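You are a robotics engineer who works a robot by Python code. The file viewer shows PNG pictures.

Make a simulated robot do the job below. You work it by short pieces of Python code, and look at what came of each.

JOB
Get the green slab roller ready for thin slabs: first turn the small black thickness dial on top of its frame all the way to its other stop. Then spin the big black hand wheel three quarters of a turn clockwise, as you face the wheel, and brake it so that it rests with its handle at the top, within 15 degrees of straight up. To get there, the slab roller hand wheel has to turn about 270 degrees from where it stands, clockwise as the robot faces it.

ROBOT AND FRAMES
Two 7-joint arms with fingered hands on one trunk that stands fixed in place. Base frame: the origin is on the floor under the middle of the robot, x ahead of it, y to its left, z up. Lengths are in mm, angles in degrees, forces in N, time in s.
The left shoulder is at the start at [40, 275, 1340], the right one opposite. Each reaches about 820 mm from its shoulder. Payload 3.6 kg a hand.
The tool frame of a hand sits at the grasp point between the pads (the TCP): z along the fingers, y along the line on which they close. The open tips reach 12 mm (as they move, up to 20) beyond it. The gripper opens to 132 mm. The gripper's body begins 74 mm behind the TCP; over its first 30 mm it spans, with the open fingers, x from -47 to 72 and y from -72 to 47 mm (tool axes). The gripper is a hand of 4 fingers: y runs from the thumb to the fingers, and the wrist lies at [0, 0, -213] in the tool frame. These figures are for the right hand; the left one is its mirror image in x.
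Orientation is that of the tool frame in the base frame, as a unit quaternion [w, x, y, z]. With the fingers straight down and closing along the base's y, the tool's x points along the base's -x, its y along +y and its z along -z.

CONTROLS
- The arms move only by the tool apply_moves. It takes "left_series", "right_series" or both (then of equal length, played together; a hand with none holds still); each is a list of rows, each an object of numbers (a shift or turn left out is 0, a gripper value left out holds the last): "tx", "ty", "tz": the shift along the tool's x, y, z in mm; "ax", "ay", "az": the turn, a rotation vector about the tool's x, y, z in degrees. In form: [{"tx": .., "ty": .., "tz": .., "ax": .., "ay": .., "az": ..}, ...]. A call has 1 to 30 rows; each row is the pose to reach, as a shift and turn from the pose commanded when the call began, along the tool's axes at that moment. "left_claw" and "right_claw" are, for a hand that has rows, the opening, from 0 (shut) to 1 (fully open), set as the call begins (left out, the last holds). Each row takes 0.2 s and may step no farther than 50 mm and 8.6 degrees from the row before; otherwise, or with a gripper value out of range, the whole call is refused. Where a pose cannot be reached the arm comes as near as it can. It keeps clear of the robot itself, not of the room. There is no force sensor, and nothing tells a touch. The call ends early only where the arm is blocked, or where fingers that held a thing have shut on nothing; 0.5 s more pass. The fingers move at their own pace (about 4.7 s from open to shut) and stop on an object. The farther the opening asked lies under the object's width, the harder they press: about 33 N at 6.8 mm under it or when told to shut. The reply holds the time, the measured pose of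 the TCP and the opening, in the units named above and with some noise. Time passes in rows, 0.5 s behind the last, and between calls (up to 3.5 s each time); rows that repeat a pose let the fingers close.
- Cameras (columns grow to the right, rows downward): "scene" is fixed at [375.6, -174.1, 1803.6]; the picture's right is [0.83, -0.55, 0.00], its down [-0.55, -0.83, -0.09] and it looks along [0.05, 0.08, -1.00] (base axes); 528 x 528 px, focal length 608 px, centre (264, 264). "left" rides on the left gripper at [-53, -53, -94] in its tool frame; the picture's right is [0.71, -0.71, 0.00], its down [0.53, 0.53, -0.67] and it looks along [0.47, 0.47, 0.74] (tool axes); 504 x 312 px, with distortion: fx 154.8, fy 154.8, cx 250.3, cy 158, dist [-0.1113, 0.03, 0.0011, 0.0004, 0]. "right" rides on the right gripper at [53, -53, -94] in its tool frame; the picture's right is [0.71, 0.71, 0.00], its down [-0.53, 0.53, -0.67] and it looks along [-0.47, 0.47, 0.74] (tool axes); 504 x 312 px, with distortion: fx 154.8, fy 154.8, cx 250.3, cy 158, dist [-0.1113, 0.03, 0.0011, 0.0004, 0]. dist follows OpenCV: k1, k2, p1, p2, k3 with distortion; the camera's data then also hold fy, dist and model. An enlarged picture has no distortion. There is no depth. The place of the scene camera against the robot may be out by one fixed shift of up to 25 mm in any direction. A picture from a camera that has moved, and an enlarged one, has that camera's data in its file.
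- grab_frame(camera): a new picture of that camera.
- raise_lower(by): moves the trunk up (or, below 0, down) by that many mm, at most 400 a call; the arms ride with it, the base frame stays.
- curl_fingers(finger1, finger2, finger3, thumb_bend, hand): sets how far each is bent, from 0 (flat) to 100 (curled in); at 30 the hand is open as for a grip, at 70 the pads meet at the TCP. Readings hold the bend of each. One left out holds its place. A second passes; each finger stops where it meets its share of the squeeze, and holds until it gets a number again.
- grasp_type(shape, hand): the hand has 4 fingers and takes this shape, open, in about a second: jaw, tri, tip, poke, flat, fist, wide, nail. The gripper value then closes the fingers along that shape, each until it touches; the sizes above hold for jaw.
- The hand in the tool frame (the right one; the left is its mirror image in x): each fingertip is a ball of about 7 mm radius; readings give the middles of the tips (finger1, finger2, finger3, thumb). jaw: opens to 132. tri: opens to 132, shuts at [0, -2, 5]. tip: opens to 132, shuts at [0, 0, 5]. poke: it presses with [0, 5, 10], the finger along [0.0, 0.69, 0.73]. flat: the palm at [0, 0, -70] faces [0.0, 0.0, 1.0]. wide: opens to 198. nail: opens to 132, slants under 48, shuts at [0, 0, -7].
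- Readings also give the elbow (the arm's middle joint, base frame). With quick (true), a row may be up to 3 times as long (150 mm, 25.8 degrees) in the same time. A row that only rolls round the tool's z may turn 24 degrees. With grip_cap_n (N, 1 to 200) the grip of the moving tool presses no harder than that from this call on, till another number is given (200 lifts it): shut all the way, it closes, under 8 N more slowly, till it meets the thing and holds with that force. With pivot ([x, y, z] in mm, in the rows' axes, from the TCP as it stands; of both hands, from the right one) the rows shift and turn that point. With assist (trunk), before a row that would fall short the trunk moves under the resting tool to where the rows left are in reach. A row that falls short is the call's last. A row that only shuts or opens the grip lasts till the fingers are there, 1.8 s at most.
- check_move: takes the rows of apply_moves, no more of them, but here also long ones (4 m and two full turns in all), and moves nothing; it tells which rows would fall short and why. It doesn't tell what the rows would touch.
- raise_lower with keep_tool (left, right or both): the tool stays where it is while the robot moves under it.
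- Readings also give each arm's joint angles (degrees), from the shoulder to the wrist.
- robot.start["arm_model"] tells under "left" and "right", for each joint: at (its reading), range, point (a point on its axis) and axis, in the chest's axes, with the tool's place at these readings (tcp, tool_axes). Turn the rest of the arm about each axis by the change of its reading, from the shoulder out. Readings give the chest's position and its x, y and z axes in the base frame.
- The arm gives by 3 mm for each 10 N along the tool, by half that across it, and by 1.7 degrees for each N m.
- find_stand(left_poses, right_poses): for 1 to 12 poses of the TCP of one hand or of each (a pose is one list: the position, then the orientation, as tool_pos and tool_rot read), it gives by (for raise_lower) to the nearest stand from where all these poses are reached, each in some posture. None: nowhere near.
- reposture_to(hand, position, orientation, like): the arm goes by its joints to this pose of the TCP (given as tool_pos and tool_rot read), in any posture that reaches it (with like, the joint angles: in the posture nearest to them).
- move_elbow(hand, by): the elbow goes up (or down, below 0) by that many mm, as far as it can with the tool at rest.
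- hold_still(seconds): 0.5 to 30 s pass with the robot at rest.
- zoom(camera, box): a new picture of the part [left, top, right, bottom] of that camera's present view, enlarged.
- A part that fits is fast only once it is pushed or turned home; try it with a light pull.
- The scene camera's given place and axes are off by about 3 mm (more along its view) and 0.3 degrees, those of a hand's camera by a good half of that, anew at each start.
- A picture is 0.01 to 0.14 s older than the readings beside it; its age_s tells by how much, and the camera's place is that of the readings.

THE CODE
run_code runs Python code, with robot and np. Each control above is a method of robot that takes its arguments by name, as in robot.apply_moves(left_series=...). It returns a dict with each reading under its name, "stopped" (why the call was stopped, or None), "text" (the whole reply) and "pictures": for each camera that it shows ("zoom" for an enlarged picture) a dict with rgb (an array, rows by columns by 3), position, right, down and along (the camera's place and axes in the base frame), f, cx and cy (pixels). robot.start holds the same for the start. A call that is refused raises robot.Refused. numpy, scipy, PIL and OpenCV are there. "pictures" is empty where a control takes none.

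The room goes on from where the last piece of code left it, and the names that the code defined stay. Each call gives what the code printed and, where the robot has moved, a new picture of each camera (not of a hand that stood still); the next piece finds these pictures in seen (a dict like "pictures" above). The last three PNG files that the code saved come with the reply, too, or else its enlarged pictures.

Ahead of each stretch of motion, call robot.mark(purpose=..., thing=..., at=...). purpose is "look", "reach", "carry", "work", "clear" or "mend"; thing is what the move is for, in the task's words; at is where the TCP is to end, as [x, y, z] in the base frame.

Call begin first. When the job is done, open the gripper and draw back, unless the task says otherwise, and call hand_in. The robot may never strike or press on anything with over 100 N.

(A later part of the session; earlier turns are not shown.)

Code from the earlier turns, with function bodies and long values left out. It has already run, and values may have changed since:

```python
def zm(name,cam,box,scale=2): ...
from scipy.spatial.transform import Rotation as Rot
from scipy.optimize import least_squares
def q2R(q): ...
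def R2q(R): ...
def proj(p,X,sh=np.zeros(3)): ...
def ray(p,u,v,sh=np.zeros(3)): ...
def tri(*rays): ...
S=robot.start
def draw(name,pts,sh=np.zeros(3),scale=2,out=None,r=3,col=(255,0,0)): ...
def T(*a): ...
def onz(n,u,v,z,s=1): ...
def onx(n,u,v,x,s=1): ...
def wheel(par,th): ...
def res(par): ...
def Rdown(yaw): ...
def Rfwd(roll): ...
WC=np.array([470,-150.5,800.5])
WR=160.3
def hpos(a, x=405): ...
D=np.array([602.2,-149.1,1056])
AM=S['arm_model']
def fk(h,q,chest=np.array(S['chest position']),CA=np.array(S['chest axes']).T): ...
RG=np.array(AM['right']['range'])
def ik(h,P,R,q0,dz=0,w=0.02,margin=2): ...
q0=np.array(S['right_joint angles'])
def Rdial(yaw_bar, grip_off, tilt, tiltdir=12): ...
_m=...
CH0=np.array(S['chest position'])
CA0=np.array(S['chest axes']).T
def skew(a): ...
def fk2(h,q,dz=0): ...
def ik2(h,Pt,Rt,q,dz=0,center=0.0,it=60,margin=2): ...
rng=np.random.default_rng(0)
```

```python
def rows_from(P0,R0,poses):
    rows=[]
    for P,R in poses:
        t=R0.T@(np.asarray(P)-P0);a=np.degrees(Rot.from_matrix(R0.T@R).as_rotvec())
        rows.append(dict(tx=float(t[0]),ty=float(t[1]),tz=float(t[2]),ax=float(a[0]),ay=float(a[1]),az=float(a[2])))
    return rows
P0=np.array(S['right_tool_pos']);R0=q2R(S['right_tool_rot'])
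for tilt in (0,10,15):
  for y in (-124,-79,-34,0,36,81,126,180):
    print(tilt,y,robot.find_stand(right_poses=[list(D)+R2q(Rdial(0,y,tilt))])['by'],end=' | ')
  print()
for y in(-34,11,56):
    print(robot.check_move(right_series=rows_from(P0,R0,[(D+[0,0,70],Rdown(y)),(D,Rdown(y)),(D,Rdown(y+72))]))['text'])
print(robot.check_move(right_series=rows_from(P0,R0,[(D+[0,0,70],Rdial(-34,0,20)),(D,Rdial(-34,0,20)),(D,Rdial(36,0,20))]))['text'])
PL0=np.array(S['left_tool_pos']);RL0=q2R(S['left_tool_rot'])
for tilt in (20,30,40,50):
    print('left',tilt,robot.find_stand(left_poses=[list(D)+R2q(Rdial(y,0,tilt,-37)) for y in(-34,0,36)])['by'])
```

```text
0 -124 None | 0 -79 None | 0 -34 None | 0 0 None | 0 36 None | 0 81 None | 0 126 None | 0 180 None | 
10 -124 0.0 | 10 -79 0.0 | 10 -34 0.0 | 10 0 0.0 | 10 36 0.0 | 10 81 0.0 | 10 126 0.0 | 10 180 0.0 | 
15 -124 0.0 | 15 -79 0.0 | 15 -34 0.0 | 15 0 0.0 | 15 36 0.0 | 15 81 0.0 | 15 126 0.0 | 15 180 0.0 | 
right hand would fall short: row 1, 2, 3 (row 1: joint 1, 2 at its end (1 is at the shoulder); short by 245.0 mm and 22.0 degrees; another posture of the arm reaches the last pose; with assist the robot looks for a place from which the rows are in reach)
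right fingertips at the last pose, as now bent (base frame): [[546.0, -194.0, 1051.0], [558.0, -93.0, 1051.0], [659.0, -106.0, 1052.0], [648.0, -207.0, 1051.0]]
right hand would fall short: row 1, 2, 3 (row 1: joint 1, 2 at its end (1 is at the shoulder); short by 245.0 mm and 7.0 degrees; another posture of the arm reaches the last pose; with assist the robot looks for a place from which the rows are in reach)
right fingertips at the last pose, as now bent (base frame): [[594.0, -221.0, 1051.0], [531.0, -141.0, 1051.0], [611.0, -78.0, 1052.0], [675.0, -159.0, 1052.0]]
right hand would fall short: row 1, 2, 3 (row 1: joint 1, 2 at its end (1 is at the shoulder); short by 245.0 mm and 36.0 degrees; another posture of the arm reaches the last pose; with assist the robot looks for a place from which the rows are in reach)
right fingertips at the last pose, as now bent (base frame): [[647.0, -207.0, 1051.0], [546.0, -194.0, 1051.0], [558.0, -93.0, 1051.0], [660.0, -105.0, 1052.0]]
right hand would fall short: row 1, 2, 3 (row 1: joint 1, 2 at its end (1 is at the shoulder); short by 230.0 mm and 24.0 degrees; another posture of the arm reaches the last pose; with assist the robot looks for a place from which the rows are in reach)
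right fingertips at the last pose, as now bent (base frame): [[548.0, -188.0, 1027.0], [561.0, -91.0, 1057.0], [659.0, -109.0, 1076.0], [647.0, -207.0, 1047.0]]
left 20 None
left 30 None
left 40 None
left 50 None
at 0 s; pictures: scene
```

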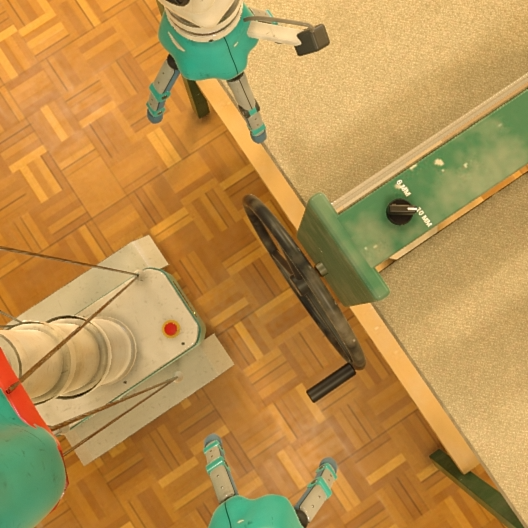

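```python
def sols(P,R,dz=0,n=150):
    out=[]
    for i in range(n):
        q,e,J=ik2('right',P,R,rng.uniform(RG[:,0],RG[:,1]),dz,it=50)
        if e<0.2 and all(np.abs(q-o[0]).max()>10 for o in out): out.append((q,J))
    return sorted(out,key=lambda o:(o[0][5]>0,o[0][2]))
Rp=Rdial(-34,45,5);Pp=D-Rp[:,2]*70
print(Pp)
for q,J in sols(Pp,Rp,n=300):
    path=np.array([fk2('right',q0+(q-q0)*s)[0] for s in np.linspace(0,1,30)])
    u=(Pp-P0)/np.linalg.norm(Pp-P0)
    dev=np.linalg.norm(np.cross(path-P0,u),axis=1).max()
    print(q.round(0),'elbow',J[3].round(0),'len %.0f dev %.0f minz %.0f'%(np.linalg.norm(np.diff(path,axis=0),axis=1).sum(),dev,path[:,2].min()))
for a in(0,90,180,270):
    print('wheel',a)
    for q,J in sols(hpos(a,418),Rfwd(0),-180,n=80): print('  ',q.round(0),J[3].round(0))
```

```text
[ 596.54334217 -146.81456189 1125.73362887]
[ 111.   24. -130.   56.  141.  -62.  -69.] elbow [ 337. -262. 1438.] len 909 dev 275 minz 1066
[ 103.   29. -110.   56.  119.  -70.  -61.] elbow [ 344. -293. 1409.] len 950 dev 316 minz 1097
[ 98.  30. -98.  56. 108. -76. -59.] elbow [ 348. -306. 1387.] len 995 dev 342 minz 1109
[ 90.  30. -80.  56.  93. -84. -57.] elbow [ 350. -316. 1353.] len 1072 dev 378 minz 1118
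[ 81.  27. -59.  56.  74. -95. -59.] elbow [ 350. -314. 1309.] len 1184 dev 421 minz 1122
[  74.   20.  -38.   56.   53. -105.  -64.] elbow [ 346. -295. 1266.] len 1315 dev 463 minz 1123
[  71.   15.  -26.   55.   40. -110.  -68.] elbow [ 341. -277. 1247.] len 1396 dev 484 minz 1123
[  74.  -15.   38.   56.  -34. -111. -102.] elbow [ 310. -153. 1234.] len 1872 dev 542 minz 1118
[  82.  -21.   61.   56.  -54. -104. -110.] elbow [ 301. -121. 1260.] len 2053 dev 541 minz 1115
[ 107.  -20.  120.   56.  -96.  -82. -116.] elbow [ 294.  -94. 1352.] len 2510 dev 535 minz 1088
[ 116.  -14.  144.   56. -116.  -71. -113.] elbow [ 297. -107. 1394.] len 2689 dev 536 minz 1053
[ 116.   19. -144.   56.  -22.   58.  104.] elbow [ 330. -234. 1450.] len 616 dev 128 minz 1046
[ 108.   26. -122.   56.  -48.   65.  115.] elbow [ 340. -276. 1428.] len 579 dev 130 minz 1076
[ 103.   29. -110.   56.  -61.   70.  119.] elbow [ 344. -293. 1409.] len 576 dev 147 minz 1088
[ 99.  30. -99.  56. -71.  75. 121.] elbow [ 347. -305. 1390.] len 582 dev 161 minz 1096
[ 93.  31. -87.  56. -81.  81. 122.] elbow [ 350. -314. 1367.] len 599 dev 178 minz 1102
[ 86.  29. -70.  56. -96.  89. 123.] elbow [ 351. -317. 1332.] len 636 dev 201 minz 1108
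[  79.   25.  -54.   56. -111.   97.  121.] elbow [ 350. -311. 1298.] len 681 dev 225 minz 1111
[  75.   21.  -40.   56. -124.  104.  117.] elbow [ 346. -298. 1271.] len 727 dev 247 minz 1111
[  71.   16.  -29.   56. -137.  109.  113.] elbow [ 342. -282. 1251.] len 774 dev 270 minz 1110
[  70.   11.  -19.   55. -148.  112.  108.] elbow [ 338. -265. 1238.] len 818 dev 289 minz 1109
[ 72. -13.  32.  56. 151. 113.  80.] elbow [ 312. -163. 1229.] len 1675 dev 386 minz 1117
[ 78. -18.  50.  56. 135. 108.  73.] elbow [ 305. -135. 1247.] len 1711 dev 375 minz 1115
[ 82. -21.  62.  56. 125. 104.  70.] elbow [ 301. -121. 1260.] len 1743 dev 372 minz 1114
[106. -21. 117.  56.  86.  83.  64.] elbow [ 294.  -93. 1347.] len 1987 dev 371 minz 1095
[110. -19. 128.  56.  78.  78.  65.] elbow [ 295.  -96. 1365.] len 2043 dev 374 minz 1086
[114. -15. 139.  56.  69.  74.  66.] elbow [ 296. -103. 1386.] len 2108 dev 379 minz 1075
wheel 0
   [  66.   42. -142.  112.  -37. -113.   60.] [ 294. -431. 1048.]
   [  57.   51. -129.  112.  -47. -104.   50.] [ 256. -475. 1033.]
   [  40.   58. -106.  112.  -58.  -90.   40.] [ 190. -516. 1004.]
   [ 27.  59. -89. 113. -64. -80.  34.] [ 145. -528.  982.]
   [ 16.  58. -75. 113. -68. -72.  30.] [ 104. -530.  960.]
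   [  5.  54. -59. 112. -72. -61.  26.] [  58. -521.  935.]
   [ -5.  47. -45. 112. -77. -50.  22.] [  13. -499.  908.]
   [-15.  34. -28. 111. -84. -32.  18.] [ -42. -443.  873.]
   [-22.  15. -12. 111. -98. -10.  19.] [ -77. -354.  846.]
   [ -23.    7.   -6.  111. -155.   -2.   70.] [ -82. -312.  840.]
   [-23.  -3.   2. 111.  99. -10. 170.] [ -78. -264.  838.]
   [  60.   48. -133.  112.  136.  107. -127.] [ 269. -462. 1039.]
   [  48.   56. -116.  112.  126.   96. -136.] [ 220. -502. 1018.]
   [  35.   59.  -99.  113.  119.   86. -142.] [ 172. -522.  995.]
   [   9.   56.  -66.  112.  110.   65. -152.] [  77. -526.  945.]
   [  -5.   47.  -45.  112.  103.   50. -158.] [  13. -499.  909.]
   [ -12.   40.  -35.  111.   99.   39. -161.] [ -21. -469.  887.]
   [ -21.   17.  -13.  111.   84.   12. -162.] [ -76. -363.  848.]
   [ -23.    9.   -7.  111.   62.    4. -145.] [ -81. -324.  841.]
   [-23.   6.  -5. 111.   9.   2. -94.] [ -82. -309.  840.]
   [-20. -21.  17. 111. -95.  29.  -8.] [ -48. -180.  848.]
wheel 90
   [  49.    2. -145.   61.  -13. -103.   68.] [ 242. -251.  909.]
   [  40.   11. -125.   62.  -36.  -97.   56.] [ 219. -298.  889.]
   [  35.   14. -113.   62.  -48.  -92.   50.] [ 197. -318.  876.]
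   [ 26.  16. -97.  62. -64. -84.  45.] [ 163. -335.  859.]
   [ 15.  16. -76.  62. -83. -71.  41.] [ 109. -337.  840.]
   [   6.   12.  -58.   62. -101.  -60.   41.] [  67. -322.  828.]
   [  -8.   -4.  -24.   61. -148.  -41.   58.] [   5. -249.  825.]
   [-10. -21.   6.  61. 161. -39.  86.] [  -0. -176.  843.]
   [  41.   11. -125.   62.  144.   98. -124.] [ 219. -297.  889.]
   [  35.   14. -114.   62.  133.   93. -129.] [ 200. -316.  877.]
   [  23.   17.  -92.   62.  112.   81. -137.] [ 150. -337.  854.]
   [   4.   11.  -56.   62.   77.   59. -138.] [  61. -318.  827.]
   [  -2.    5.  -42.   61.   60.   50. -134.] [  31. -293.  823.]
   [  -7.   -3.  -26.   61.   36.   42. -124.] [   8. -255.  824.]
   [ -10.  -14.   -6.   61.    1.   38. -105.] [  -3. -203.  834.]
   [-10. -21.   6.  61. -19.  39. -94.] [  -0. -176.  843.]
wheel 180
   [  43.    5.  -97.   86.  -46. -100.   17.] [ 236. -259.  903.]
   [ 28.   5. -82.  86. -63. -86.   7.] [ 172. -272.  860.]
   [ 17.   2. -71.  85. -74. -74.   2.] [ 120. -264.  839.]
   [  4.  -4. -58.  85. -89. -59.  -0.] [  57. -237.  828.]
   [  -8.  -14.  -45.   84. -107.  -43.    3.] [  -1. -190.  838.]
   [ -16.  -21.  -38.   84. -124.  -33.   10.] [ -27. -154.  854.]
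   [  88.  -20. -142.   84. -151.  109. -108.] [ 275.  -92. 1062.]
   [  47.    5. -101.   86.  139.  103. -160.] [ 248. -253.  915.]
   [  38.    6.  -92.   86.  128.   96. -167.] [ 217. -266.  888.]
   [ -16.  -21.  -38.   84.   56.   33. -170.] [ -27. -155.  854.]
wheel 270
   [  60.   40.  -98.  136.  -36. -112.   10.] [ 292. -419. 1026.]
   [ 32.  38. -72. 135. -48. -93. -11.] [ 199. -438.  925.]
   [-14.  -3. -33. 134. -47. -39. -60.] [ -32. -251.  829.]
   [-23. -17. -28. 133. -33. -28. -84.] [ -61. -178.  852.]
   [-25. -21. -27. 133. -25. -25. -95.] [ -67. -155.  863.]
   [  61.   40.  -99.  136.  144.  113. -169.] [ 296. -416. 1031.]
   [ 31.  38. -71. 135. 131.  92. 168.] [ 195. -437.  921.]
   [ 20.  33. -61. 135. 128.  82. 159.] [ 146. -423.  883.]
   [ -3.  12. -41. 134. 127.  55. 138.] [  24. -332.  827.]
   [-13.  -2. -34. 134. 132.  40. 121.] [ -28. -258.  827.]
   [-18.  -9. -31. 133. 138.  33. 111.] [ -47. -219.  837.]
   [-25. -21. -27. 133. 155.  25.  85.] [ -67. -155.  863.]
at 0 s; pictures: none, as the robot has not moved
```

```python
D=np.array([602.0,-149.1,1062.])
Rp=Rdial(-34.3,45,4);Pp=D+np.array([-12,-4,85])
for seed in ([99,30,-99,56,-71,75,121],[93,31,-87,56,-81,81,122]):
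    qp,e,J=ik2('right',Pp,Rp,seed);print(qp.round(0),e)
    for s in np.linspace(0,1,11):
        p,R,J,A=fk2('right',q0+(qp-q0)*s);print('  ',p.round(0),R[:,2].round(2),'wrist',J[5].round(0),'elbow',J[3].round(0))
    q=qp
    for y in(-34.3,0,42,60):
        q,e,J=ik2('right',D,Rdial(y,45,4),q);print(y,q.round(0),round(e,2))
```

```text
[100.  33. -98.  58. -70.  77. 121.] 0.0026286976531465886
   [ 284. -307. 1256.] [ 0.  0. -1.] wrist [ 284. -308. 1469.] elbow [  85. -512. 1519.]
   [ 322. -353. 1276.] [ 0.12  0.15 -0.98] wrist [ 297. -385. 1485.] elbow [  56. -545. 1484.]
   [ 354. -393. 1277.] [ 0.2   0.29 -0.93] wrist [ 310. -456. 1475.] elbow [  48. -571. 1437.]
   [ 386. -415. 1258.] [ 0.24  0.43 -0.87] wrist [ 334. -506. 1443.] elbow [  62. -587. 1386.]
   [ 422. -411. 1225.] [ 0.23  0.53 -0.81] wrist [ 373. -525. 1398.] elbow [  96. -588. 1341.]
   [ 460. -379. 1189.] [ 0.17  0.61 -0.78] wrist [ 424. -509. 1354.] elbow [ 145. -574. 1309.]
   [ 493. -326. 1157.] [ 0.07  0.63 -0.78] wrist [ 478. -459. 1322.] elbow [ 203. -545. 1295.]
   [ 519. -265. 1132.] [-0.03  0.57 -0.82] wrist [ 524. -387. 1307.] elbow [ 258. -501. 1300.]
   [ 539. -211. 1118.] [-0.08  0.44 -0.89] wrist [ 557. -304. 1309.] elbow [ 305. -446. 1323.]
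   [ 560. -173. 1120.] [-0.06  0.23 -0.97] wrist [ 573. -222. 1327.] elbow [ 334. -382. 1359.]
   [ 590. -153. 1147.] [ 0.06 -0.03 -1.  ] wrist [ 576. -148. 1359.] elbow [ 344. -315. 1403.]
-34.3 [  92.   26. -100.   50.  -72.   71.  119.] 0.0
0 [ 91.  28. -97.  52. -74.  70.  84.] 0.0
42 [ 89.  28. -93.  50. -74.  72.  40.] 0.0
60 [ 88.  27. -91.  48. -74.  74.  20.] 0.0
[ 95.  33. -86.  58. -80.  83. 123.] 0.0030289990493296013
   [ 284. -307. 1256.] [ 0.  0. -1.] wrist [ 284. -308. 1469.] elbow [  85. -512. 1519.]
   [ 324. -355. 1278.] [ 0.13  0.13 -0.98] wrist [ 296. -383. 1487.] elbow [  57. -545. 1484.]
   [ 355. -398. 1281.] [ 0.22  0.26 -0.94] wrist [ 308. -453. 1482.] elbow [  48. -571. 1437.]
   [ 387. -426. 1264.] [ 0.27  0.37 -0.89] wrist [ 330. -505. 1453.] elbow [  60. -587. 1387.]
   [ 422. -428. 1232.] [ 0.26  0.47 -0.84] wrist [ 366. -528. 1411.] elbow [  92. -589. 1342.]
   [ 461. -402. 1196.] [ 0.21  0.54 -0.81] wrist [ 416. -518. 1369.] elbow [ 139. -576. 1307.]
   [ 497. -353. 1163.] [ 0.12  0.57 -0.81] wrist [ 471. -475. 1336.] elbow [ 195. -549. 1289.]
   [ 526. -292. 1139.] [ 0.03  0.53 -0.85] wrist [ 520. -405. 1319.] elbow [ 251. -507. 1289.]
   [ 547. -233. 1125.] [-0.04  0.41 -0.91] wrist [ 556. -320. 1319.] elbow [ 299. -453. 1307.]
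   [ 567. -185. 1126.] [-0.03  0.22 -0.98] wrist [ 574. -232. 1333.] elbow [ 332. -391. 1339.]
   [ 590. -153. 1147.] [ 0.06 -0.03 -1.  ] wrist [ 576. -148. 1359.] elbow [ 347. -323. 1379.]
-34.3 [ 88.  26. -89.  50. -83.  76. 120.] 0.0
0 [ 87.  28. -87.  52. -83.  75.  85.] 0.0
42 [ 85.  28. -84.  50. -82.  76.  41.] 0.0
60 [ 85.  27. -83.  48. -82.  77.  21.] 0.0
at 0 s; pictures: none, as the robot has not moved
```

```python
robot.mark(purpose='reach',thing='small black thickness dial',at=[float(v) for v in D])
r=robot.reposture_to(hand='right',position=[float(v) for v in Pp],orientation=R2q(Rp),like=[float(v) for v in qp])
print(r['text'])
CP,CR=Pp.copy(),Rp.copy()
g=robot.grab_frame(camera='right')['pictures']['right']
uv=proj(g,[602,-149,1050]);print(uv)
zm('r_d2','right',[int(uv[0]-50),int(uv[1]-31),int(uv[0]+50),int(uv[1]+31)])
```

```text
time_s: 5.3
left_tool_pos: [480.5, 58.2, 1219.6]
left_tool_rot: [-0.001, 0.0, 1.0, 0.0]
left_finger_gap: 132.0
left_shape: jaw
left_bend: [30.0, 30.0, 30.0, 30.0]
left_fingertips: [[-72.8, 0.6, 5.7], [1.0, 73.4, 4.8], [73.5, 0.5, 5.4], [0.2, -72.3, 4.7]]
left_joint angles: [105.3, 34.0, -83.8, 79.6, -70.1, 87.2, -24.3]
left_elbow: [337.4, 309.5, 1438.4]
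right_tool_pos: [589.1, -152.5, 1147.3]
right_tool_rot: [0.031, -0.093, 0.995, -0.017]
right_finger_gap: 132.0
right_shape: jaw
right_bend: [30.0, 30.0, 30.0, 30.0]
right_fingertips: [[71.6, 0.2, 5.6], [0.6, 71.7, 5.5], [-72.1, -0.2, 4.6], [0.0, -73.4, 4.5]]
right_joint angles: [95.2, 33.4, -87.0, 59.3, -79.3, 82.9, 123.2]
right_elbow: [345.1, -324.4, 1382.9]
trunk travel left (down, up): [-591.0, 85.0]
chest position: [1.5, 0.7, 1314.6]
chest axes: [[1.0, -0.0002, -0.0028], [0.0002, 1.0, 0.0], [0.0028, 0.0, 1.0]]
[248.6731126  106.34757588]
r_d2 {'position': array([ 540.7, -211.7, 1242. ]), 'right': array([-0.8238,  0.5627, -0.0683]), 'down': array([0.377 , 0.6339, 0.6753]), 'along': array([ 0.4233,  0.5306, -0.7343]), 'f': 734.1, 'cx': 263.8, 'cy': 412.5, 'age_s': 0.046, 'rgb': (313, 504, 3)}
at 5 s; pictures: scene, right, r_d2.png
```

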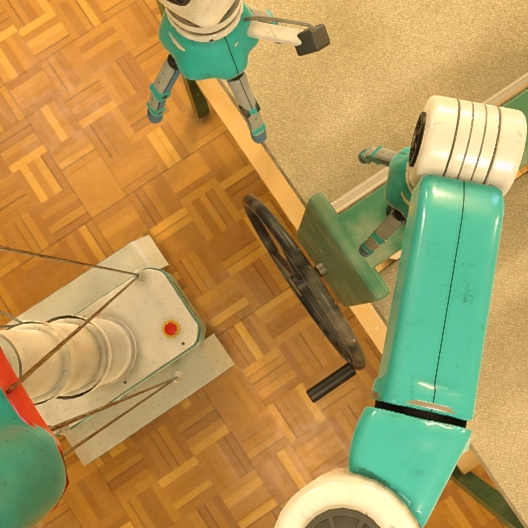

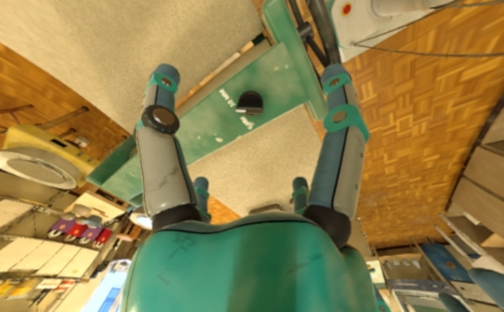

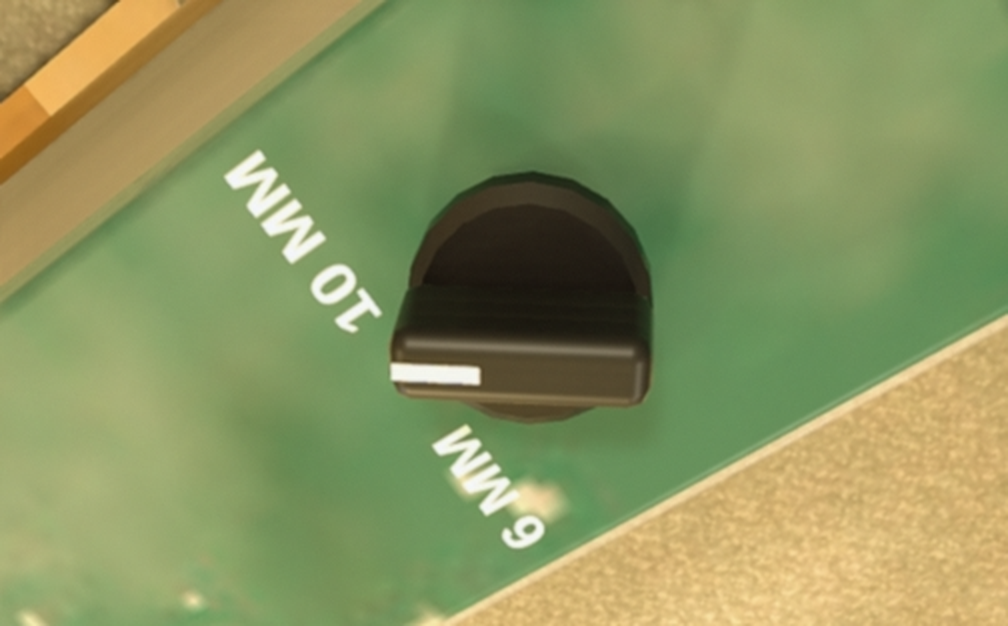

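```python
print('tip',T(('s_dial',342,245,1),('r_dial',303,484,2),('r_d2',391,372,2)))
print('inner',T(('s_dial',287,244,1),('r_dial',352,480,2),('r_d2',480,376,2)))
print('tail',T(('s_dial',177,243,1),('r_dial',446,472,2),('r_d2',646,381,2)))
print('1',T(('s_dial',354,249,1),('r_dial',297,403,2),('r_d2',360,315,2)))
for z in(1062,1064,1066):
    a=onz('r_d2',391,372,z,2);b=onz('r_d2',649,379,z-2,2);print(z,a,b,(a+b)/2,np.linalg.norm(a-b),np.degrees(np.arctan2(*(a-b)[[1,0]])))
a=onz('r_d2',0,299,1036,2);b=onz('r_d2',383,0,1036,2);print(a,b)
a=onz('r_d2',445,625,1036,2);b=onz('r_d2',1007,320,1036,2);print(a,b)
```

```text
tip (array([ 614.5, -158.4, 1063.8]), [0.54, 0.49, 0.91])
inner (array([ 604.9, -151.9, 1064.4]), [0.75, 0.32, 0.93])
tail (array([ 586.5, -139.5, 1065. ]), [0.26, 0.04, 0.28])
1 (array([ 624.2, -159.8, 1036.9]), [1.0, 0.32, 1.22])
1062 [ 614.4502671  -157.35938884 1062.        ] [ 587.04523072 -137.6422112  1060.        ] [ 600.74774891 -147.50080002 1061.        ] 33.82015838685979 -35.73398790006894
1064 [ 613.63081969 -157.96317341 1064.        ] [ 586.53594247 -138.45603305 1062.        ] [ 600.08338108 -148.20960323 1063.        ] 33.446388391430155 -35.75225606258641
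1066 [ 612.81137227 -158.56695798 1066.        ] [ 586.02665422 -139.26985491 1064.        ] [ 599.41901325 -148.91840644 1065.        ] 33.07263685109255 -35.77093862846527
[ 667.16910134 -189.77492712 1036.        ] [ 595.14664958 -189.55901137 1036.        ]
[ 645.47014104 -108.35725855 1036.        ] [ 545.83263605 -108.31245089 1036.        ]
at 5 s; pictures: none, as the robot has not moved
```

```python
def ease(n): 
    s=np.arange(1,n+1)/n; return 0.5-0.5*np.cos(np.pi*s)
def go(poses,**kw):
    global CP,CR,last
    r=robot.apply_moves(right_series=rows_from(CP,CR,poses),**kw)
    last=r
    CP,CR=np.array(poses[-1][0],float),poses[-1][1]
    show(r);return r
def show(r):
    print('stopped',r['stopped'],'t',r['time_s'])
    for k in r:
        if k.startswith('right_') or k.startswith('chest p'):print(k,r[k])
    print('err',(np.array(r['right_tool_pos'])-CP).round(1),np.degrees(Rot.from_matrix(q2R(r['right_tool_rot'])@CR.T).as_rotvec()).round(2))
D=np.array([600.8,-148.9,1062.])
Rg=Rdial(-35,45,4)
poses=[(Pp+(D-Pp)*s,Rdial(-34.3-0.7*s,45,4)) for s in ease(12)]
print(robot.check_move(right_series=rows_from(CP,CR,poses+[(D,Rdial(y,45,4)) for y in(0,42,56)]))['text'])
robot.mark(purpose='reach',thing='small black thickness dial',at=[float(v) for v in D])
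r=go(poses+[poses[-1]],right_claw=0,grip_cap_n=20)
zm('r_d3','right',[190,110,310,185])
```

```text
every row is in reach
right fingertips at the last pose, as now bent (base frame): [[615.0, -219.0, 1053.0], [530.0, -162.0, 1054.0], [587.0, -78.0, 1061.0], [673.0, -135.0, 1060.0]]
stopped None t 8.4
right_tool_pos [600.8, -149.5, 1063.6]
right_tool_rot [0.028, -0.089, 0.995, -0.018]
right_finger_gap 63.2
right_shape jaw
right_bend [51.0, 52.0, 51.0, 50.0]
right_fingertips [[37.4, 0.6, 6.5], [-0.4, 35.6, 6.0], [-36.8, 0.4, 5.9], [0.5, -40.9, 6.4]]
right_joint angles [88.2, 27.1, -89.2, 51.7, -82.4, 76.3, 120.9]
right_elbow [352.7, -304.1, 1332.1]
chest position [1.5, 0.7, 1314.6]
err [ 0.  -0.6  1.6] [-0.22  0.31  0.21]
r_d3 {'position': array([ 552.6, -206.5, 1156.1]), 'right': array([-0.819 ,  0.5698, -0.0675]), 'down': array([0.3835, 0.6313, 0.6741]), 'along': array([ 0.4266,  0.5262, -0.7356]), 'f': 628.6, 'cx': 253.3, 'cy': 200.8, 'age_s': 0.042, 'rgb': (313, 504, 3)}
at 9 s; pictures: scene, right, r_d3.png
```

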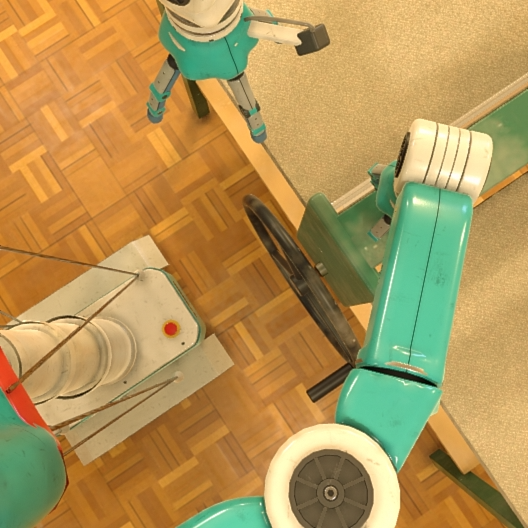

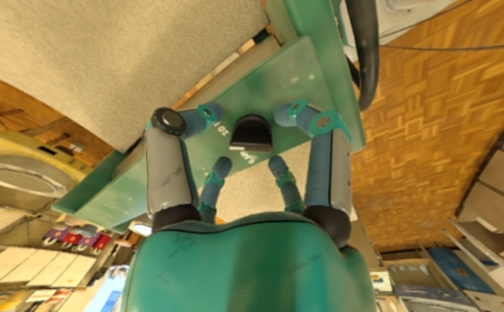

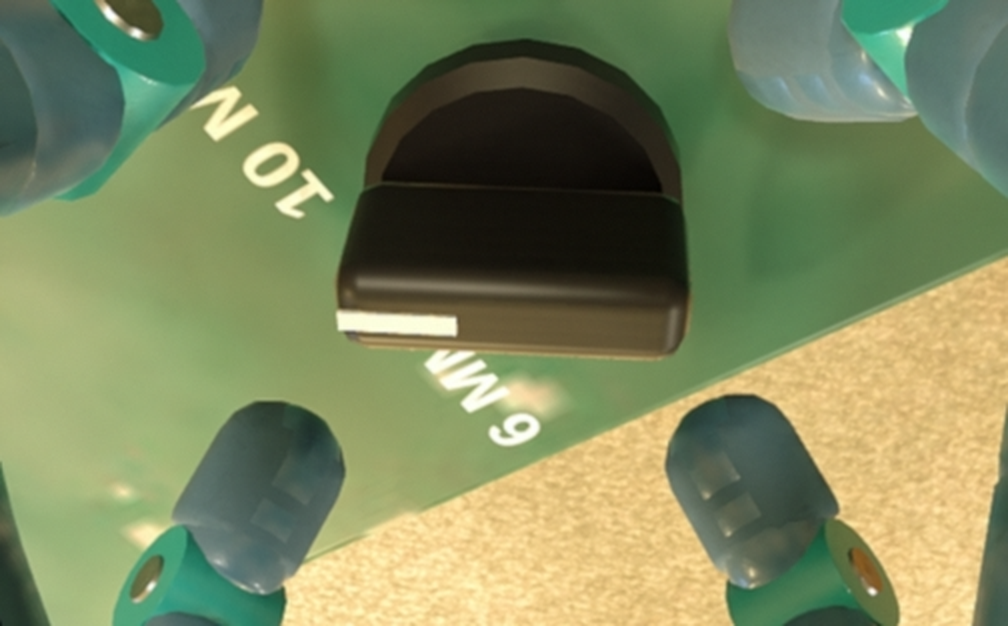

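```python
g=robot.grab_frame(camera='right');print(g['text'])
zm('r_d4','right',[190,110,310,185])
```

```text
taken
r_d4 {'position': array([ 552.1, -206.5, 1156.3]), 'right': array([-0.8192,  0.5696, -0.0671]), 'down': array([0.3839, 0.6315, 0.6737]), 'along': array([ 0.4261,  0.5261, -0.736 ]), 'f': 628.6, 'cx': 253.3, 'cy': 200.8, 'age_s': 0.025, 'rgb': (313, 504, 3)}
at 10 s; pictures: r_d4.png
```

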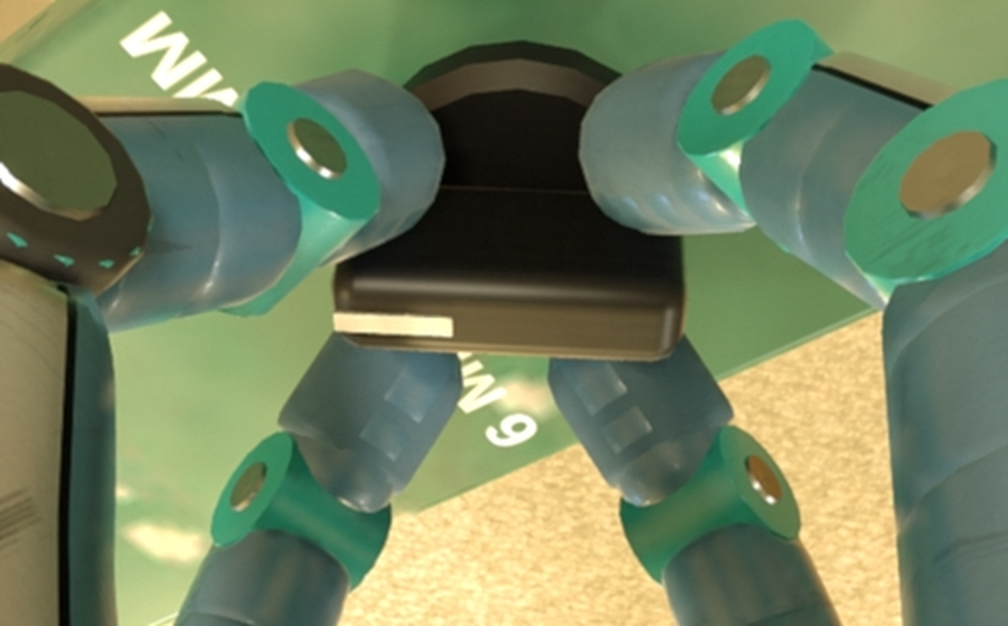

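```python
robot.mark(purpose='work',thing='small black thickness dial',at=[float(v) for v in D])
r=go([(D,Rdial(-35+76*s,45,4)) for s in ease(15)])
zm('r_d5','right',[190,110,310,185])
```

```text
stopped None t 13.1
right_tool_pos [598.9, -148.1, 1063.2]
right_tool_rot [0.034, -0.675, 0.737, 0.011]
right_finger_gap 16.1
right_shape jaw
right_bend [66.0, 68.0, 69.0, 64.0]
right_fingertips [[13.9, -0.5, 3.1], [-0.3, 11.1, 4.0], [-8.9, -0.1, 3.6], [-0.4, -14.7, 5.6]]
right_joint angles [85.5, 28.9, -84.3, 51.8, -81.7, 76.2, 43.5]
right_elbow [351.0, -316.7, 1322.7]
chest position [0.9, 0.3, 1315.1]
err [-1.9  0.8  1.2] [ 0.41  0.45 -1.01]
r_d5 {'position': array([ 644.3, -211. , 1155.1]), 'right': array([-0.7654, -0.64  , -0.0661]), 'down': array([-0.5017,  0.5294,  0.6841]), 'along': array([-0.4029,  0.5569, -0.7264]), 'f': 628.6, 'cx': 253.3, 'cy': 200.8, 'age_s': 0.025, 'rgb': (313, 504, 3)}
at 13 s; pictures: scene, right, r_d5.png
```

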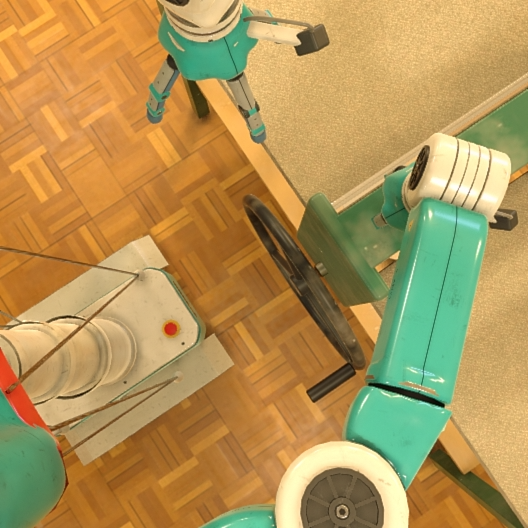

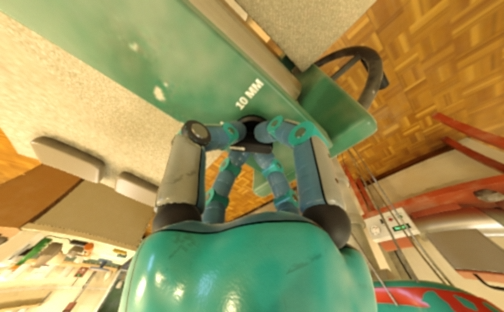

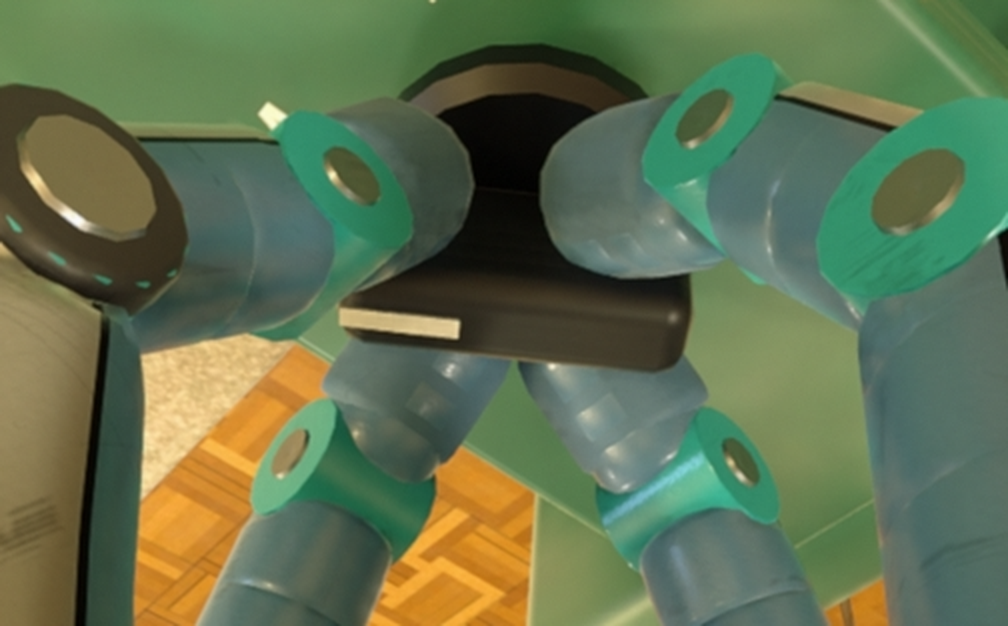

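```python
def ang(n,a,b,z=1064,s=2):
    A=onz(n,*a,z,s);B=onz(n,*b,z,s);return A.round(1),B.round(1),round(float(np.degrees(np.arctan2(*(A-B)[[1,0]]))),1)
print('before',ang('r_d3',(338,321),(457,326)),ang('r_d3',(370,348),(660,361),1063))
print('gripped',ang('r_d4',(334,322),(453,327)),ang('r_d4',(370,350),(660,362),1063))
print('after',ang('r_d5',(340,318),(460,329)),ang('r_d5',(375,344),(655,371),1063))
zm('r_d6','right',[220,135,285,176])
```

```text
before (array([ 613.8, -157.5, 1064. ]), array([ 604.5, -151. , 1064. ]), -34.8) (array([ 614. , -152.7, 1063. ]), array([ 590.8, -136.5, 1063. ]), -34.9)
gripped (array([ 613.8, -157.6, 1064. ]), array([ 604.4, -151.1, 1064. ]), -34.8) (array([ 613.7, -152.4, 1063. ]), array([ 590.4, -136.3, 1063. ]), -34.6)
after (array([ 612.3, -138.6, 1064. ]), array([ 603.1, -145.4, 1064. ]), 36.3) (array([ 607.5, -137.4, 1063. ]), array([ 585.3, -153.5, 1063. ]), 35.9)
r_d6 {'position': array([ 644.3, -211. , 1155.1]), 'right': array([-0.7654, -0.64  , -0.0661]), 'down': array([-0.5017,  0.5294,  0.6841]), 'along': array([-0.4029,  0.5569, -0.7264]), 'f': 1170.9, 'cx': 235.1, 'cy': 175.2, 'age_s': 0.025, 'rgb': (313, 504, 3)}
at 13 s; pictures: r_d6.png
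```

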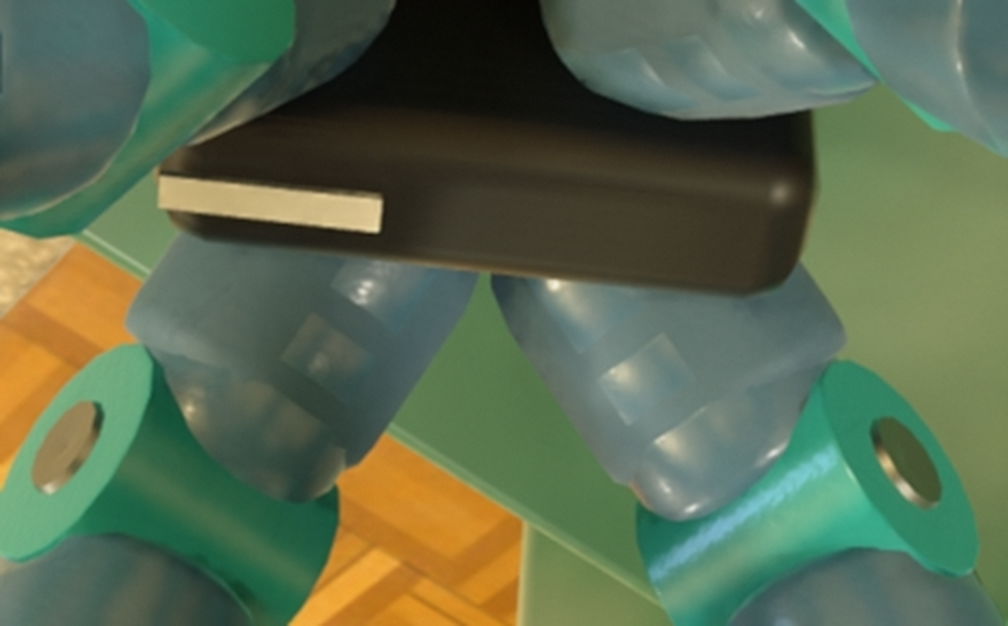

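```python
qn=np.array(last['right_joint angles'])
DZ=-160
Pl=D+np.array([-25,-15,65]);Rl=CR
ql,e,J=ik2('right',Pl,Rl,qn);print(ql.round(0),e)
Pw=np.array([345,-311.,803-DZ])
for roll in(-135,):
  for seed in ([27,59,-89,113,-64,-80,-100],[10,50,-70,113,-70,-65,-100]):
    qw,e,J=ik2('right',Pw,Rfwd(roll),seed);print(qw.round(0),e)
    for s in np.linspace(0,1,11):
        p,R,J,A=fk2('right',ql+(qw-ql)*s);print('  ',p.round(0),R[:,2].round(2),'cam',(p+R@[70,-70,-110]).round(0),'wrist',J[5].round(0),'elbow',J[3].round(0))
    q=qw
    for a in range(0,271,15):
        q,e,J=ik2('right',hpos(a,418),Rfwd(roll+a),q,DZ)
        if a%45==0:print(a,q.round(0),round(e,1),J[3].round(0))
    q,e,J=ik2('right',hpos(270,335),Rfwd(roll+270),q,DZ);print(q.round(0),e,J[3].round(0))
```

```text
[ 90.  38. -83.  65. -80.  80.  48.] 0.0004980440168607045
[  20.   60.  -93.  115.  -73.  -87. -101.] 0.04802505878234056
   [ 576. -164. 1127.] [ 0.04  0.06 -1.  ] cam [ 636. -245. 1235.] wrist [ 567. -176. 1339.] elbow [ 342. -356. 1363.]
   [ 578. -143. 1068.] [ 0.11  0.25 -0.96] cam [ 647. -226. 1169.] wrist [ 554. -196. 1273.] elbow [ 337. -379. 1329.]
   [ 570. -124. 1022.] [ 0.18  0.43 -0.88] cam [ 642. -209. 1120.] wrist [ 532. -216. 1210.] elbow [ 326. -401. 1296.]
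   [ 556. -111.  988.] [ 0.26  0.58 -0.77] cam [ 622. -198. 1087.] wrist [ 500. -235. 1152.] elbow [ 311. -422. 1265.]
   [ 538. -105.  966.] [ 0.36  0.69 -0.63] cam [ 590. -199. 1068.] wrist [ 461. -252. 1099.] elbow [ 291. -442. 1236.]
   [ 517. -110.  954.] [ 0.48  0.74 -0.47] cam [ 545. -211. 1059.] wrist [ 414. -267. 1054.] elbow [ 267. -461. 1211.]
   [ 494. -128.  950.] [ 0.62  0.72 -0.32] cam [ 492. -232. 1055.] wrist [ 362. -281. 1018.] elbow [ 239. -478. 1190.]
   [ 467. -158.  950.] [ 0.76  0.63 -0.19] cam [ 430. -258. 1053.] wrist [ 307. -292.  990.] elbow [ 209. -495. 1172.]
   [ 435. -201.  953.] [ 0.88  0.47 -0.09] cam [ 363. -281. 1054.] wrist [ 248. -301.  971.] elbow [ 177. -509. 1159.]
   [ 395. -253.  957.] [ 0.97  0.25 -0.03] cam [ 297. -299. 1057.] wrist [ 190. -307.  963.] elbow [ 143. -522. 1151.]
   [ 345. -311.  963.] [ 1.  0. -0.] cam [ 235. -311. 1062.] wrist [ 132. -311.  963.] elbow [ 109. -533. 1147.]
0 [ 26.  57. -89. 108. -65. -80. -98.] 0.0 [ 144. -521.  990.]
45 [ 20.  36. -87.  78. -73. -77. -44.] 0.0 [ 132. -438.  906.]
90 [ 19.  13. -84.  53. -77. -76.   2.] 0.0 [ 128. -319.  863.]
135 [ 20.   1. -80.  55. -77. -76.  33.] 0.0 [ 129. -255.  862.]
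180 [ 19.   2. -73.  81. -74. -76.  52.] 0.0 [ 128. -263.  861.]
225 [ 14.   9. -64. 111. -68. -73.  72.] 0.0 [ 112. -305.  857.]
270 [  4.  22. -49. 132. -57. -63. 106.] 0.0 [  62. -381.  861.]
[ -7.  24. -58. 140. -70. -65. 107.] 0.00045059807262968577 [  -8. -389.  862.]
[   3.   58.  -72.  115.  -79.  -73. -104.] 0.00010593089710864725
   [ 576. -164. 1127.] [ 0.04  0.06 -1.  ] cam [ 636. -245. 1235.] wrist [ 567. -176. 1339.] elbow [ 342. -356. 1363.]
   [ 573. -142. 1063.] [ 0.09  0.26 -0.96] cam [ 645. -226. 1162.] wrist [ 554. -197. 1268.] elbow [ 336. -380. 1321.]
   [ 561. -123. 1014.] [ 0.15  0.45 -0.88] cam [ 637. -208. 1108.] wrist [ 530. -218. 1202.] elbow [ 322. -404. 1280.]
   [ 545. -109.  979.] [ 0.23  0.6  -0.77] cam [ 616. -198. 1074.] wrist [ 497. -237. 1142.] elbow [ 302. -426. 1242.]
   [ 526. -103.  957.] [ 0.33  0.71 -0.62] cam [ 583. -199. 1055.] wrist [ 456. -254. 1090.] elbow [ 276. -447. 1209.]
   [ 506. -109.  946.] [ 0.46  0.75 -0.47] cam [ 539. -213. 1047.] wrist [ 408. -269. 1046.] elbow [ 244. -466. 1180.]
   [ 485. -128.  943.] [ 0.61  0.73 -0.32] cam [ 486. -235. 1045.] wrist [ 356. -283. 1011.] elbow [ 208. -484. 1157.]
   [ 461. -159.  944.] [ 0.75  0.63 -0.19] cam [ 425. -260. 1046.] wrist [ 301. -293.  985.] elbow [ 168. -499. 1139.]
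   [ 431. -202.  948.] [ 0.88  0.47 -0.09] cam [ 360. -283. 1050.] wrist [ 244. -301.  969.] elbow [ 127. -512. 1129.]
   [ 393. -254.  955.] [ 0.97  0.25 -0.03] cam [ 295. -300. 1055.] wrist [ 187. -307.  961.] elbow [  85. -523. 1124.]
   [ 345. -311.  963.] [ 1. -0. -0.] cam [ 235. -311. 1062.] wrist [ 132. -311.  963.] elbow [  43. -532. 1127.]
0 [  11.   54.  -69.  108.  -72.  -67. -104.] 0.0 [  83. -520.  959.]
45 [ 10.  34. -71.  78. -85. -66. -46.] 0.0 [  87. -434.  889.]
90 [ 13.  12. -73.  53. -89. -70.   1.] 0.0 [ 104. -316.  855.]
135 [ 15.  -0. -71.  55. -87. -70.  32.] 0.0 [ 107. -251.  856.]
180 [ 12.  -0. -66.  81. -81. -69.  50.] 0.0 [  96. -253.  853.]
225 [  7.   5. -58. 110. -72. -65.  69.] 0.0 [  73. -286.  847.]
270 [ -3.  16. -43. 131. -57. -55. 100.] 0.0 [  26. -348.  850.]
[-16.  18. -52. 140. -70. -54. 102.] 0.000788486716050569 [ -54. -357.  860.]
at 13 s; pictures: none, as the robot has not moved
```

```python
from scipy.spatial.transform import Slerp
def bez(pts,s):
    pts=[np.array(p,float) for p in pts]
    while len(pts)>1: pts=[a+(b-a)*s for a,b in zip(pts[:-1],pts[1:])]
    return pts[0]
def sl(Ra,Rb,s): return Rot.from_rotvec(Rot.from_matrix(Rb@Ra.T).as_rotvec()*s).as_matrix()@Ra
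def sm(x): x=np.clip(x,0,1);return x*x*(3-2*x)
for roll in(-90,-45,0,45):
    Rw=Rfwd(roll);print('roll',roll,'turn',np.degrees(Rot.from_matrix(Rw@CR.T).magnitude()))
    q=qn
    for i,s in enumerate(np.linspace(0,1,25)):
        P=bez([D,D+[0,0,150],[345,-311,1150],Pw],s);R=sl(CR,Rw,sm((s-0.12)/0.88))
        q,e,J=ik2('right',P,R,q)
        if i%3==0:print('  ',P.round(0),R[:,2].round(2),q.round(0),round(e,1),J[3].round(0))
```

```text
roll -90 turn 87.82495776297681
   [ 601. -149. 1062.] [ 0.04  0.06 -1.  ] [ 85.  28. -84.  51. -82.  76.  42.] 0.0 [ 351. -314. 1322.]
   [ 590. -156. 1108.] [ 0.04  0.06 -1.  ] [ 89.  34. -83.  58. -81.  79.  45.] 0.0 [ 347. -336. 1350.]
   [ 561. -174. 1136.] [ 0.13  0.05 -0.99] [ 91.  45. -84.  79. -84.  76.  55.] 0.0 [ 330. -389. 1376.]
   [ 520. -200. 1146.] [ 0.35  0.04 -0.94] [ 91.  58. -86. 105. -99.  69.  72.] 0.0 [ 295. -449. 1396.]
   [ 473. -230. 1139.] [ 0.61  0.02 -0.8 ] [  88.   69.  -90.  130. -128.   68.   94.] 0.0 [ 256. -497. 1393.]
   [ 426. -260. 1116.] [ 0.83  0.01 -0.56] [ 105.   63. -127.  142. -162.   73.  130.] 20.4 [ 272. -460. 1443.]
   [ 385. -286. 1078.] [ 0.96  0.   -0.3 ] [ 100.   26. -145.  142. -162.  113.  170.] 50.3 [ 350. -297. 1378.]
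   [ 356. -304. 1027.] [ 1.   -0.   -0.08] [  93.   25. -145.  136. -162.  113.  170.] 89.3 [ 352. -304. 1334.]
   [ 345. -311.  963.] [ 1. -0.  0.] [  81.   20. -145.  122. -162.  113.  170.] 109.0 [ 345. -301. 1264.]
roll -45 turn 93.88425593659393
   [ 601. -149. 1062.] [ 0.04  0.06 -1.  ] [ 85.  28. -84.  51. -82.  76.  42.] 0.0 [ 351. -314. 1322.]
   [ 590. -156. 1108.] [ 0.04  0.06 -1.  ] [ 89.  34. -83.  58. -81.  79.  45.] 0.0 [ 347. -336. 1350.]
   [ 561. -174. 1136.] [ 0.13  0.08 -0.99] [ 90.  46. -83.  79. -83.  75.  57.] 0.0 [ 328. -394. 1374.]
   [ 520. -200. 1146.] [ 0.34  0.14 -0.93] [ 88.  61. -83. 105. -96.  64.  76.] 0.0 [ 286. -465. 1388.]
   [ 473. -230. 1139.] [ 0.6   0.17 -0.78] [  81.   74.  -84.  130. -127.   57.  105.] 0.0 [ 231. -522. 1379.]
   [ 426. -260. 1116.] [ 0.82  0.16 -0.55] [   5.   26.   -7.  142. -162.   83.   55.] 7.1 [  79. -417. 1039.]
   [ 385. -286. 1078.] [ 0.95  0.1  -0.28] [ -23.   -1.    0.  142. -162.   47.   24.] 3.1 [ -80. -274. 1018.]
   [ 356. -304. 1027.] [ 1.    0.03 -0.08] [ -35.    5.   -5.  130. -151.   11.   19.] 0.0 [-145. -295. 1047.]
   [ 345. -311.  963.] [ 1.  0. -0.] [ -34.   12.  -11.  113. -148.  -13.   21.] 0.0 [-143. -333. 1050.]
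roll 0 turn 114.47841381276159
   [ 601. -149. 1062.] [ 0.04  0.06 -1.  ] [ 85.  28. -84.  51. -82.  76.  42.] 0.0 [ 351. -314. 1322.]
   [ 590. -156. 1108.] [ 0.04  0.06 -1.  ] [ 89.  34. -83.  58. -81.  79.  45.] 0.0 [ 347. -336. 1350.]
   [ 561. -174. 1136.] [ 0.12  0.12 -0.99] [ 89.  46. -82.  78. -82.  75.  57.] 0.0 [ 327. -398. 1371.]
   [ 520. -200. 1146.] [ 0.31  0.24 -0.92] [ 85.  63. -81. 104. -92.  61.  78.] 0.0 [ 278. -477. 1379.]
   [ 473. -230. 1139.] [ 0.57  0.33 -0.76] [  75.   79.  -80.  128. -122.   46.  113.] 0.0 [ 208. -541. 1368.]
   [ 426. -260. 1116.] [ 0.8   0.31 -0.51] [  15.   71.  -31.  142. -159.   53.  125.] 0.0 [  99. -569. 1212.]
   [ 385. -286. 1078.] [ 0.95  0.2  -0.25] [ -24.   13.   -1.  141. -157.   42.   71.] 0.0 [ -86. -347. 1027.]
   [ 356. -304. 1027.] [ 1.    0.06 -0.07] [ -35.    9.   -6.  129. -154.    8.   67.] 0.0 [-145. -317. 1049.]
   [ 345. -311.  963.] [ 1. -0. -0.] [ -34.   12.  -11.  113. -152.  -12.   69.] 0.0 [-143. -330. 1049.]
roll 45 turn 143.01911211075955
   [ 601. -149. 1062.] [ 0.04  0.06 -1.  ] [ 85.  28. -84.  51. -82.  76.  42.] 0.0 [ 351. -314. 1322.]
   [ 590. -156. 1108.] [ 0.04  0.06 -1.  ] [ 89.  34. -83.  58. -81.  79.  45.] 0.0 [ 347. -336. 1350.]
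   [ 561. -174. 1136.] [ 0.09  0.15 -0.98] [ 88.  46. -81.  77. -80.  75.  57.] 0.0 [ 327. -399. 1368.]
   [ 520. -200. 1146.] [ 0.25  0.34 -0.91] [ 82.  64. -77. 101. -84.  58.  77.] 0.0 [ 272. -486. 1368.]
   [ 473. -230. 1139.] [ 0.5   0.49 -0.71] [  69.   82.  -76.  124. -107.   33.  112.] 0.0 [ 189. -553. 1360.]
   [ 426. -260. 1116.] [ 0.77  0.47 -0.44] [  29.   87.  -49.  138. -162.   29.  170.] 14.8 [ 107. -586. 1304.]
   [ 385. -286. 1078.] [ 0.94  0.29 -0.19] [ -24.   32.   -7.  138. -162.   27.  128.] 0.0 [ -83. -444. 1066.]
   [ 356. -304. 1027.] [ 1.    0.09 -0.04] [ -34.   14.   -7.  128. -162.    5.  122.] 0.0 [-144. -341. 1052.]
   [ 345. -311.  963.] [1. 0. 0.] [ -35.   10.  -10.  113. -161.  -12.  122.] 0.0 [-144. -321. 1049.]
at 13 s; pictures: none, as the robot has not moved
```

```python
def dbox(X,lo,hi): return np.linalg.norm(np.maximum(0,np.maximum(np.array(lo)-X,X-np.array(hi))),axis=-1)
def dobs(X):
    rr=np.hypot(X[:,1]-WC[1],X[:,2]-WC[2])
    dw=np.hypot(np.maximum(0,rr-173),np.maximum(0,np.abs(X[:,0]-470)-14))
    return np.min([dbox(X,[510,-230,0],[538,-70,1048]),dbox(X,[530,-230,0],[1200,-70,1037]),dbox(X,[584,-166,0],[618,-132,1065]),dw,dbox(X,[375,-324,790],[460,-298,817]),dbox(X,[490,-800,0],[1300,600,860])],axis=0)
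HP=np.array([[45,0,5],[-45,0,5],[0,45,5],[0,-45,5],[62,0,-30],[-62,0,-30],[0,62,-30],[0,-62,-30],[0,0,-100],[0,0,-160],[62,-62,-105]]);HR=np.array([10]*4+[14]*4+[55,45,28])
def clear(p,R): return (dobs(p+HP@R.T)-HR).min()
qw,e,J=ik2('right',Pw,Rfwd(-135),[15,58,-85,115,-75,-80,-101]);print(qw.round(0))
res_=[]
for V in [(x,y,z) for x in(400,430,460,490,520) for y in(-260,-300,-340,-380) for z in(1090,1130)]:
    V=np.array(V,float);q=qn
    Rv=CR
    for s in np.linspace(0,1,8):
        q,e,J=ik2('right',bez([D,D+[0,0,110],V],s),Rv,q)
    F=[fk2('right',q+(qw-q)*s) for s in np.linspace(0,1,25)]
    path=np.array([f[0] for f in F]);c=min(clear(f[0],f[1]) for f in F)
    L=np.linalg.norm(np.diff(path,axis=0),axis=1).sum()+np.linalg.norm(V-D)
    res_.append((L,c,V,q.round(0),path[:,2].min(),e))
for x in sorted(res_,key=lambda x:x[0]):
    if x[1]>30:print('L %.0f clear %.0f'%x[:2],x[2],x[3],'minz %.0f e %.1f'%x[4:])
```

```text
[  13.   59.  -85.  115.  -75.  -82. -102.]
at 13 s; pictures: none, as the robot has not moved
```

```python
for x in sorted(res_,key=lambda x:-x[1])[:5]:print('L %.0f clear %.0f'%x[:2],x[2],x[3],'minz %.0f e %.1f'%x[4:])
def lean(R,zdir):
    zdir=np.array(zdir,float);zdir/=np.linalg.norm(zdir)
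    ax=np.cross(R[:,2],zdir);return Rot.from_rotvec(ax/np.linalg.norm(ax)*np.arccos(R[:,2]@zdir)).as_matrix()@R
res_=[]
for zd in([0,0.35,-1],[0.2,0.6,-1],[0.4,0.4,-1],[0.4,0.9,-1],[0.7,1.0,-1]):
  for V in [(x,y,z) for x in(440,480,520) for y in(-200,-250,-300,-350) for z in(1100,1140)]:
    V=np.array(V,float);q=qn
    Rv=lean(CR,zd);c0=99
    for s in np.linspace(0,1,8):
        P=bez([D,D+[0,0,130],V],s);R=sl(CR,Rv,sm((s-.15)/.85))
        q,e,J=ik2('right',P,R,q)
    F=[fk2('right',q+(qw-q)*s) for s in np.linspace(0,1,25)]
    path=np.array([f[0] for f in F]);c=min(clear(f[0],f[1]) for f in F)
    L=np.linalg.norm(np.diff(path,axis=0),axis=1).sum()+np.linalg.norm(V-D)
    res_.append((L,c,(V,zd),q.round(0),path[:,2].min(),e))
for x in [x for x in sorted(res_,key=lambda x:x[0]) if x[1]>30][:25]:print('L %.0f clear %.0f'%x[:2],x[2],x[3],'minz %.0f e %.1f'%x[4:])
```

```text
L 628 clear 29 [ 400. -260. 1130.] [ 86.  73. -83. 120. -83.  75.  68.] minz 963 e 0.0
L 635 clear 26 [ 400. -300. 1130.] [ 84.  79. -83. 120. -83.  74.  61.] minz 963 e 0.0
L 649 clear 25 [ 400. -340. 1130.] [ 82.  85. -83. 118. -82.  74.  53.] minz 963 e 0.0
L 604 clear 22 [ 400. -260. 1090.] [ 82.  71. -86. 120. -89.  71.  69.] minz 963 e 0.0
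L 672 clear 21 [ 400. -380. 1130.] [ 80.  89. -83. 116. -80.  74.  46.] minz 963 e 0.0
L 419 clear 30 (array([ 440., -250., 1100.]), [0.7, 1.0, -1]) [ 55.  87. -73. 123. -86.  19.  45.] minz 963 e 0.0
L 439 clear 41 (array([ 440., -200., 1100.]), [0.7, 1.0, -1]) [  59.   80.  -75.  126. -111.   22.   72.] minz 963 e 0.0
L 473 clear 39 (array([ 440., -200., 1140.]), [0.7, 1.0, -1]) [  63.   83.  -73.  128. -102.   25.   69.] minz 963 e 0.0
L 489 clear 35 (array([ 440., -300., 1140.]), [0.7, 1.0, -1]) [ 50.  95. -63. 120. -59.  26.  20.] minz 963 e 0.0
L 498 clear 37 (array([ 440., -350., 1100.]), [0.7, 1.0, -1]) [ 38.  95. -58. 112. -44.  27.  -3.] minz 960 e 0.0
L 504 clear 33 (array([ 440., -250., 1100.]), [0.4, 0.4, -1]) [  73.   81.  -81.  124. -101.   46.   68.] minz 963 e 0.0
L 514 clear 37 (array([ 440., -200., 1100.]), [0.4, 0.4, -1]) [  76.   73.  -82.  125. -107.   49.   80.] minz 963 e 0.0
L 542 clear 30 (array([ 440., -200., 1140.]), [0.4, 0.4, -1]) [  80.   75.  -79.  126. -100.   52.   77.] minz 963 e 0.0
L 543 clear 38 (array([ 440., -350., 1140.]), [0.7, 1.0, -1]) [ 43.  99. -59. 114. -42.  30.   0.] minz 963 e 0.0
at 13 s; pictures: none, as the robot has not moved
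```

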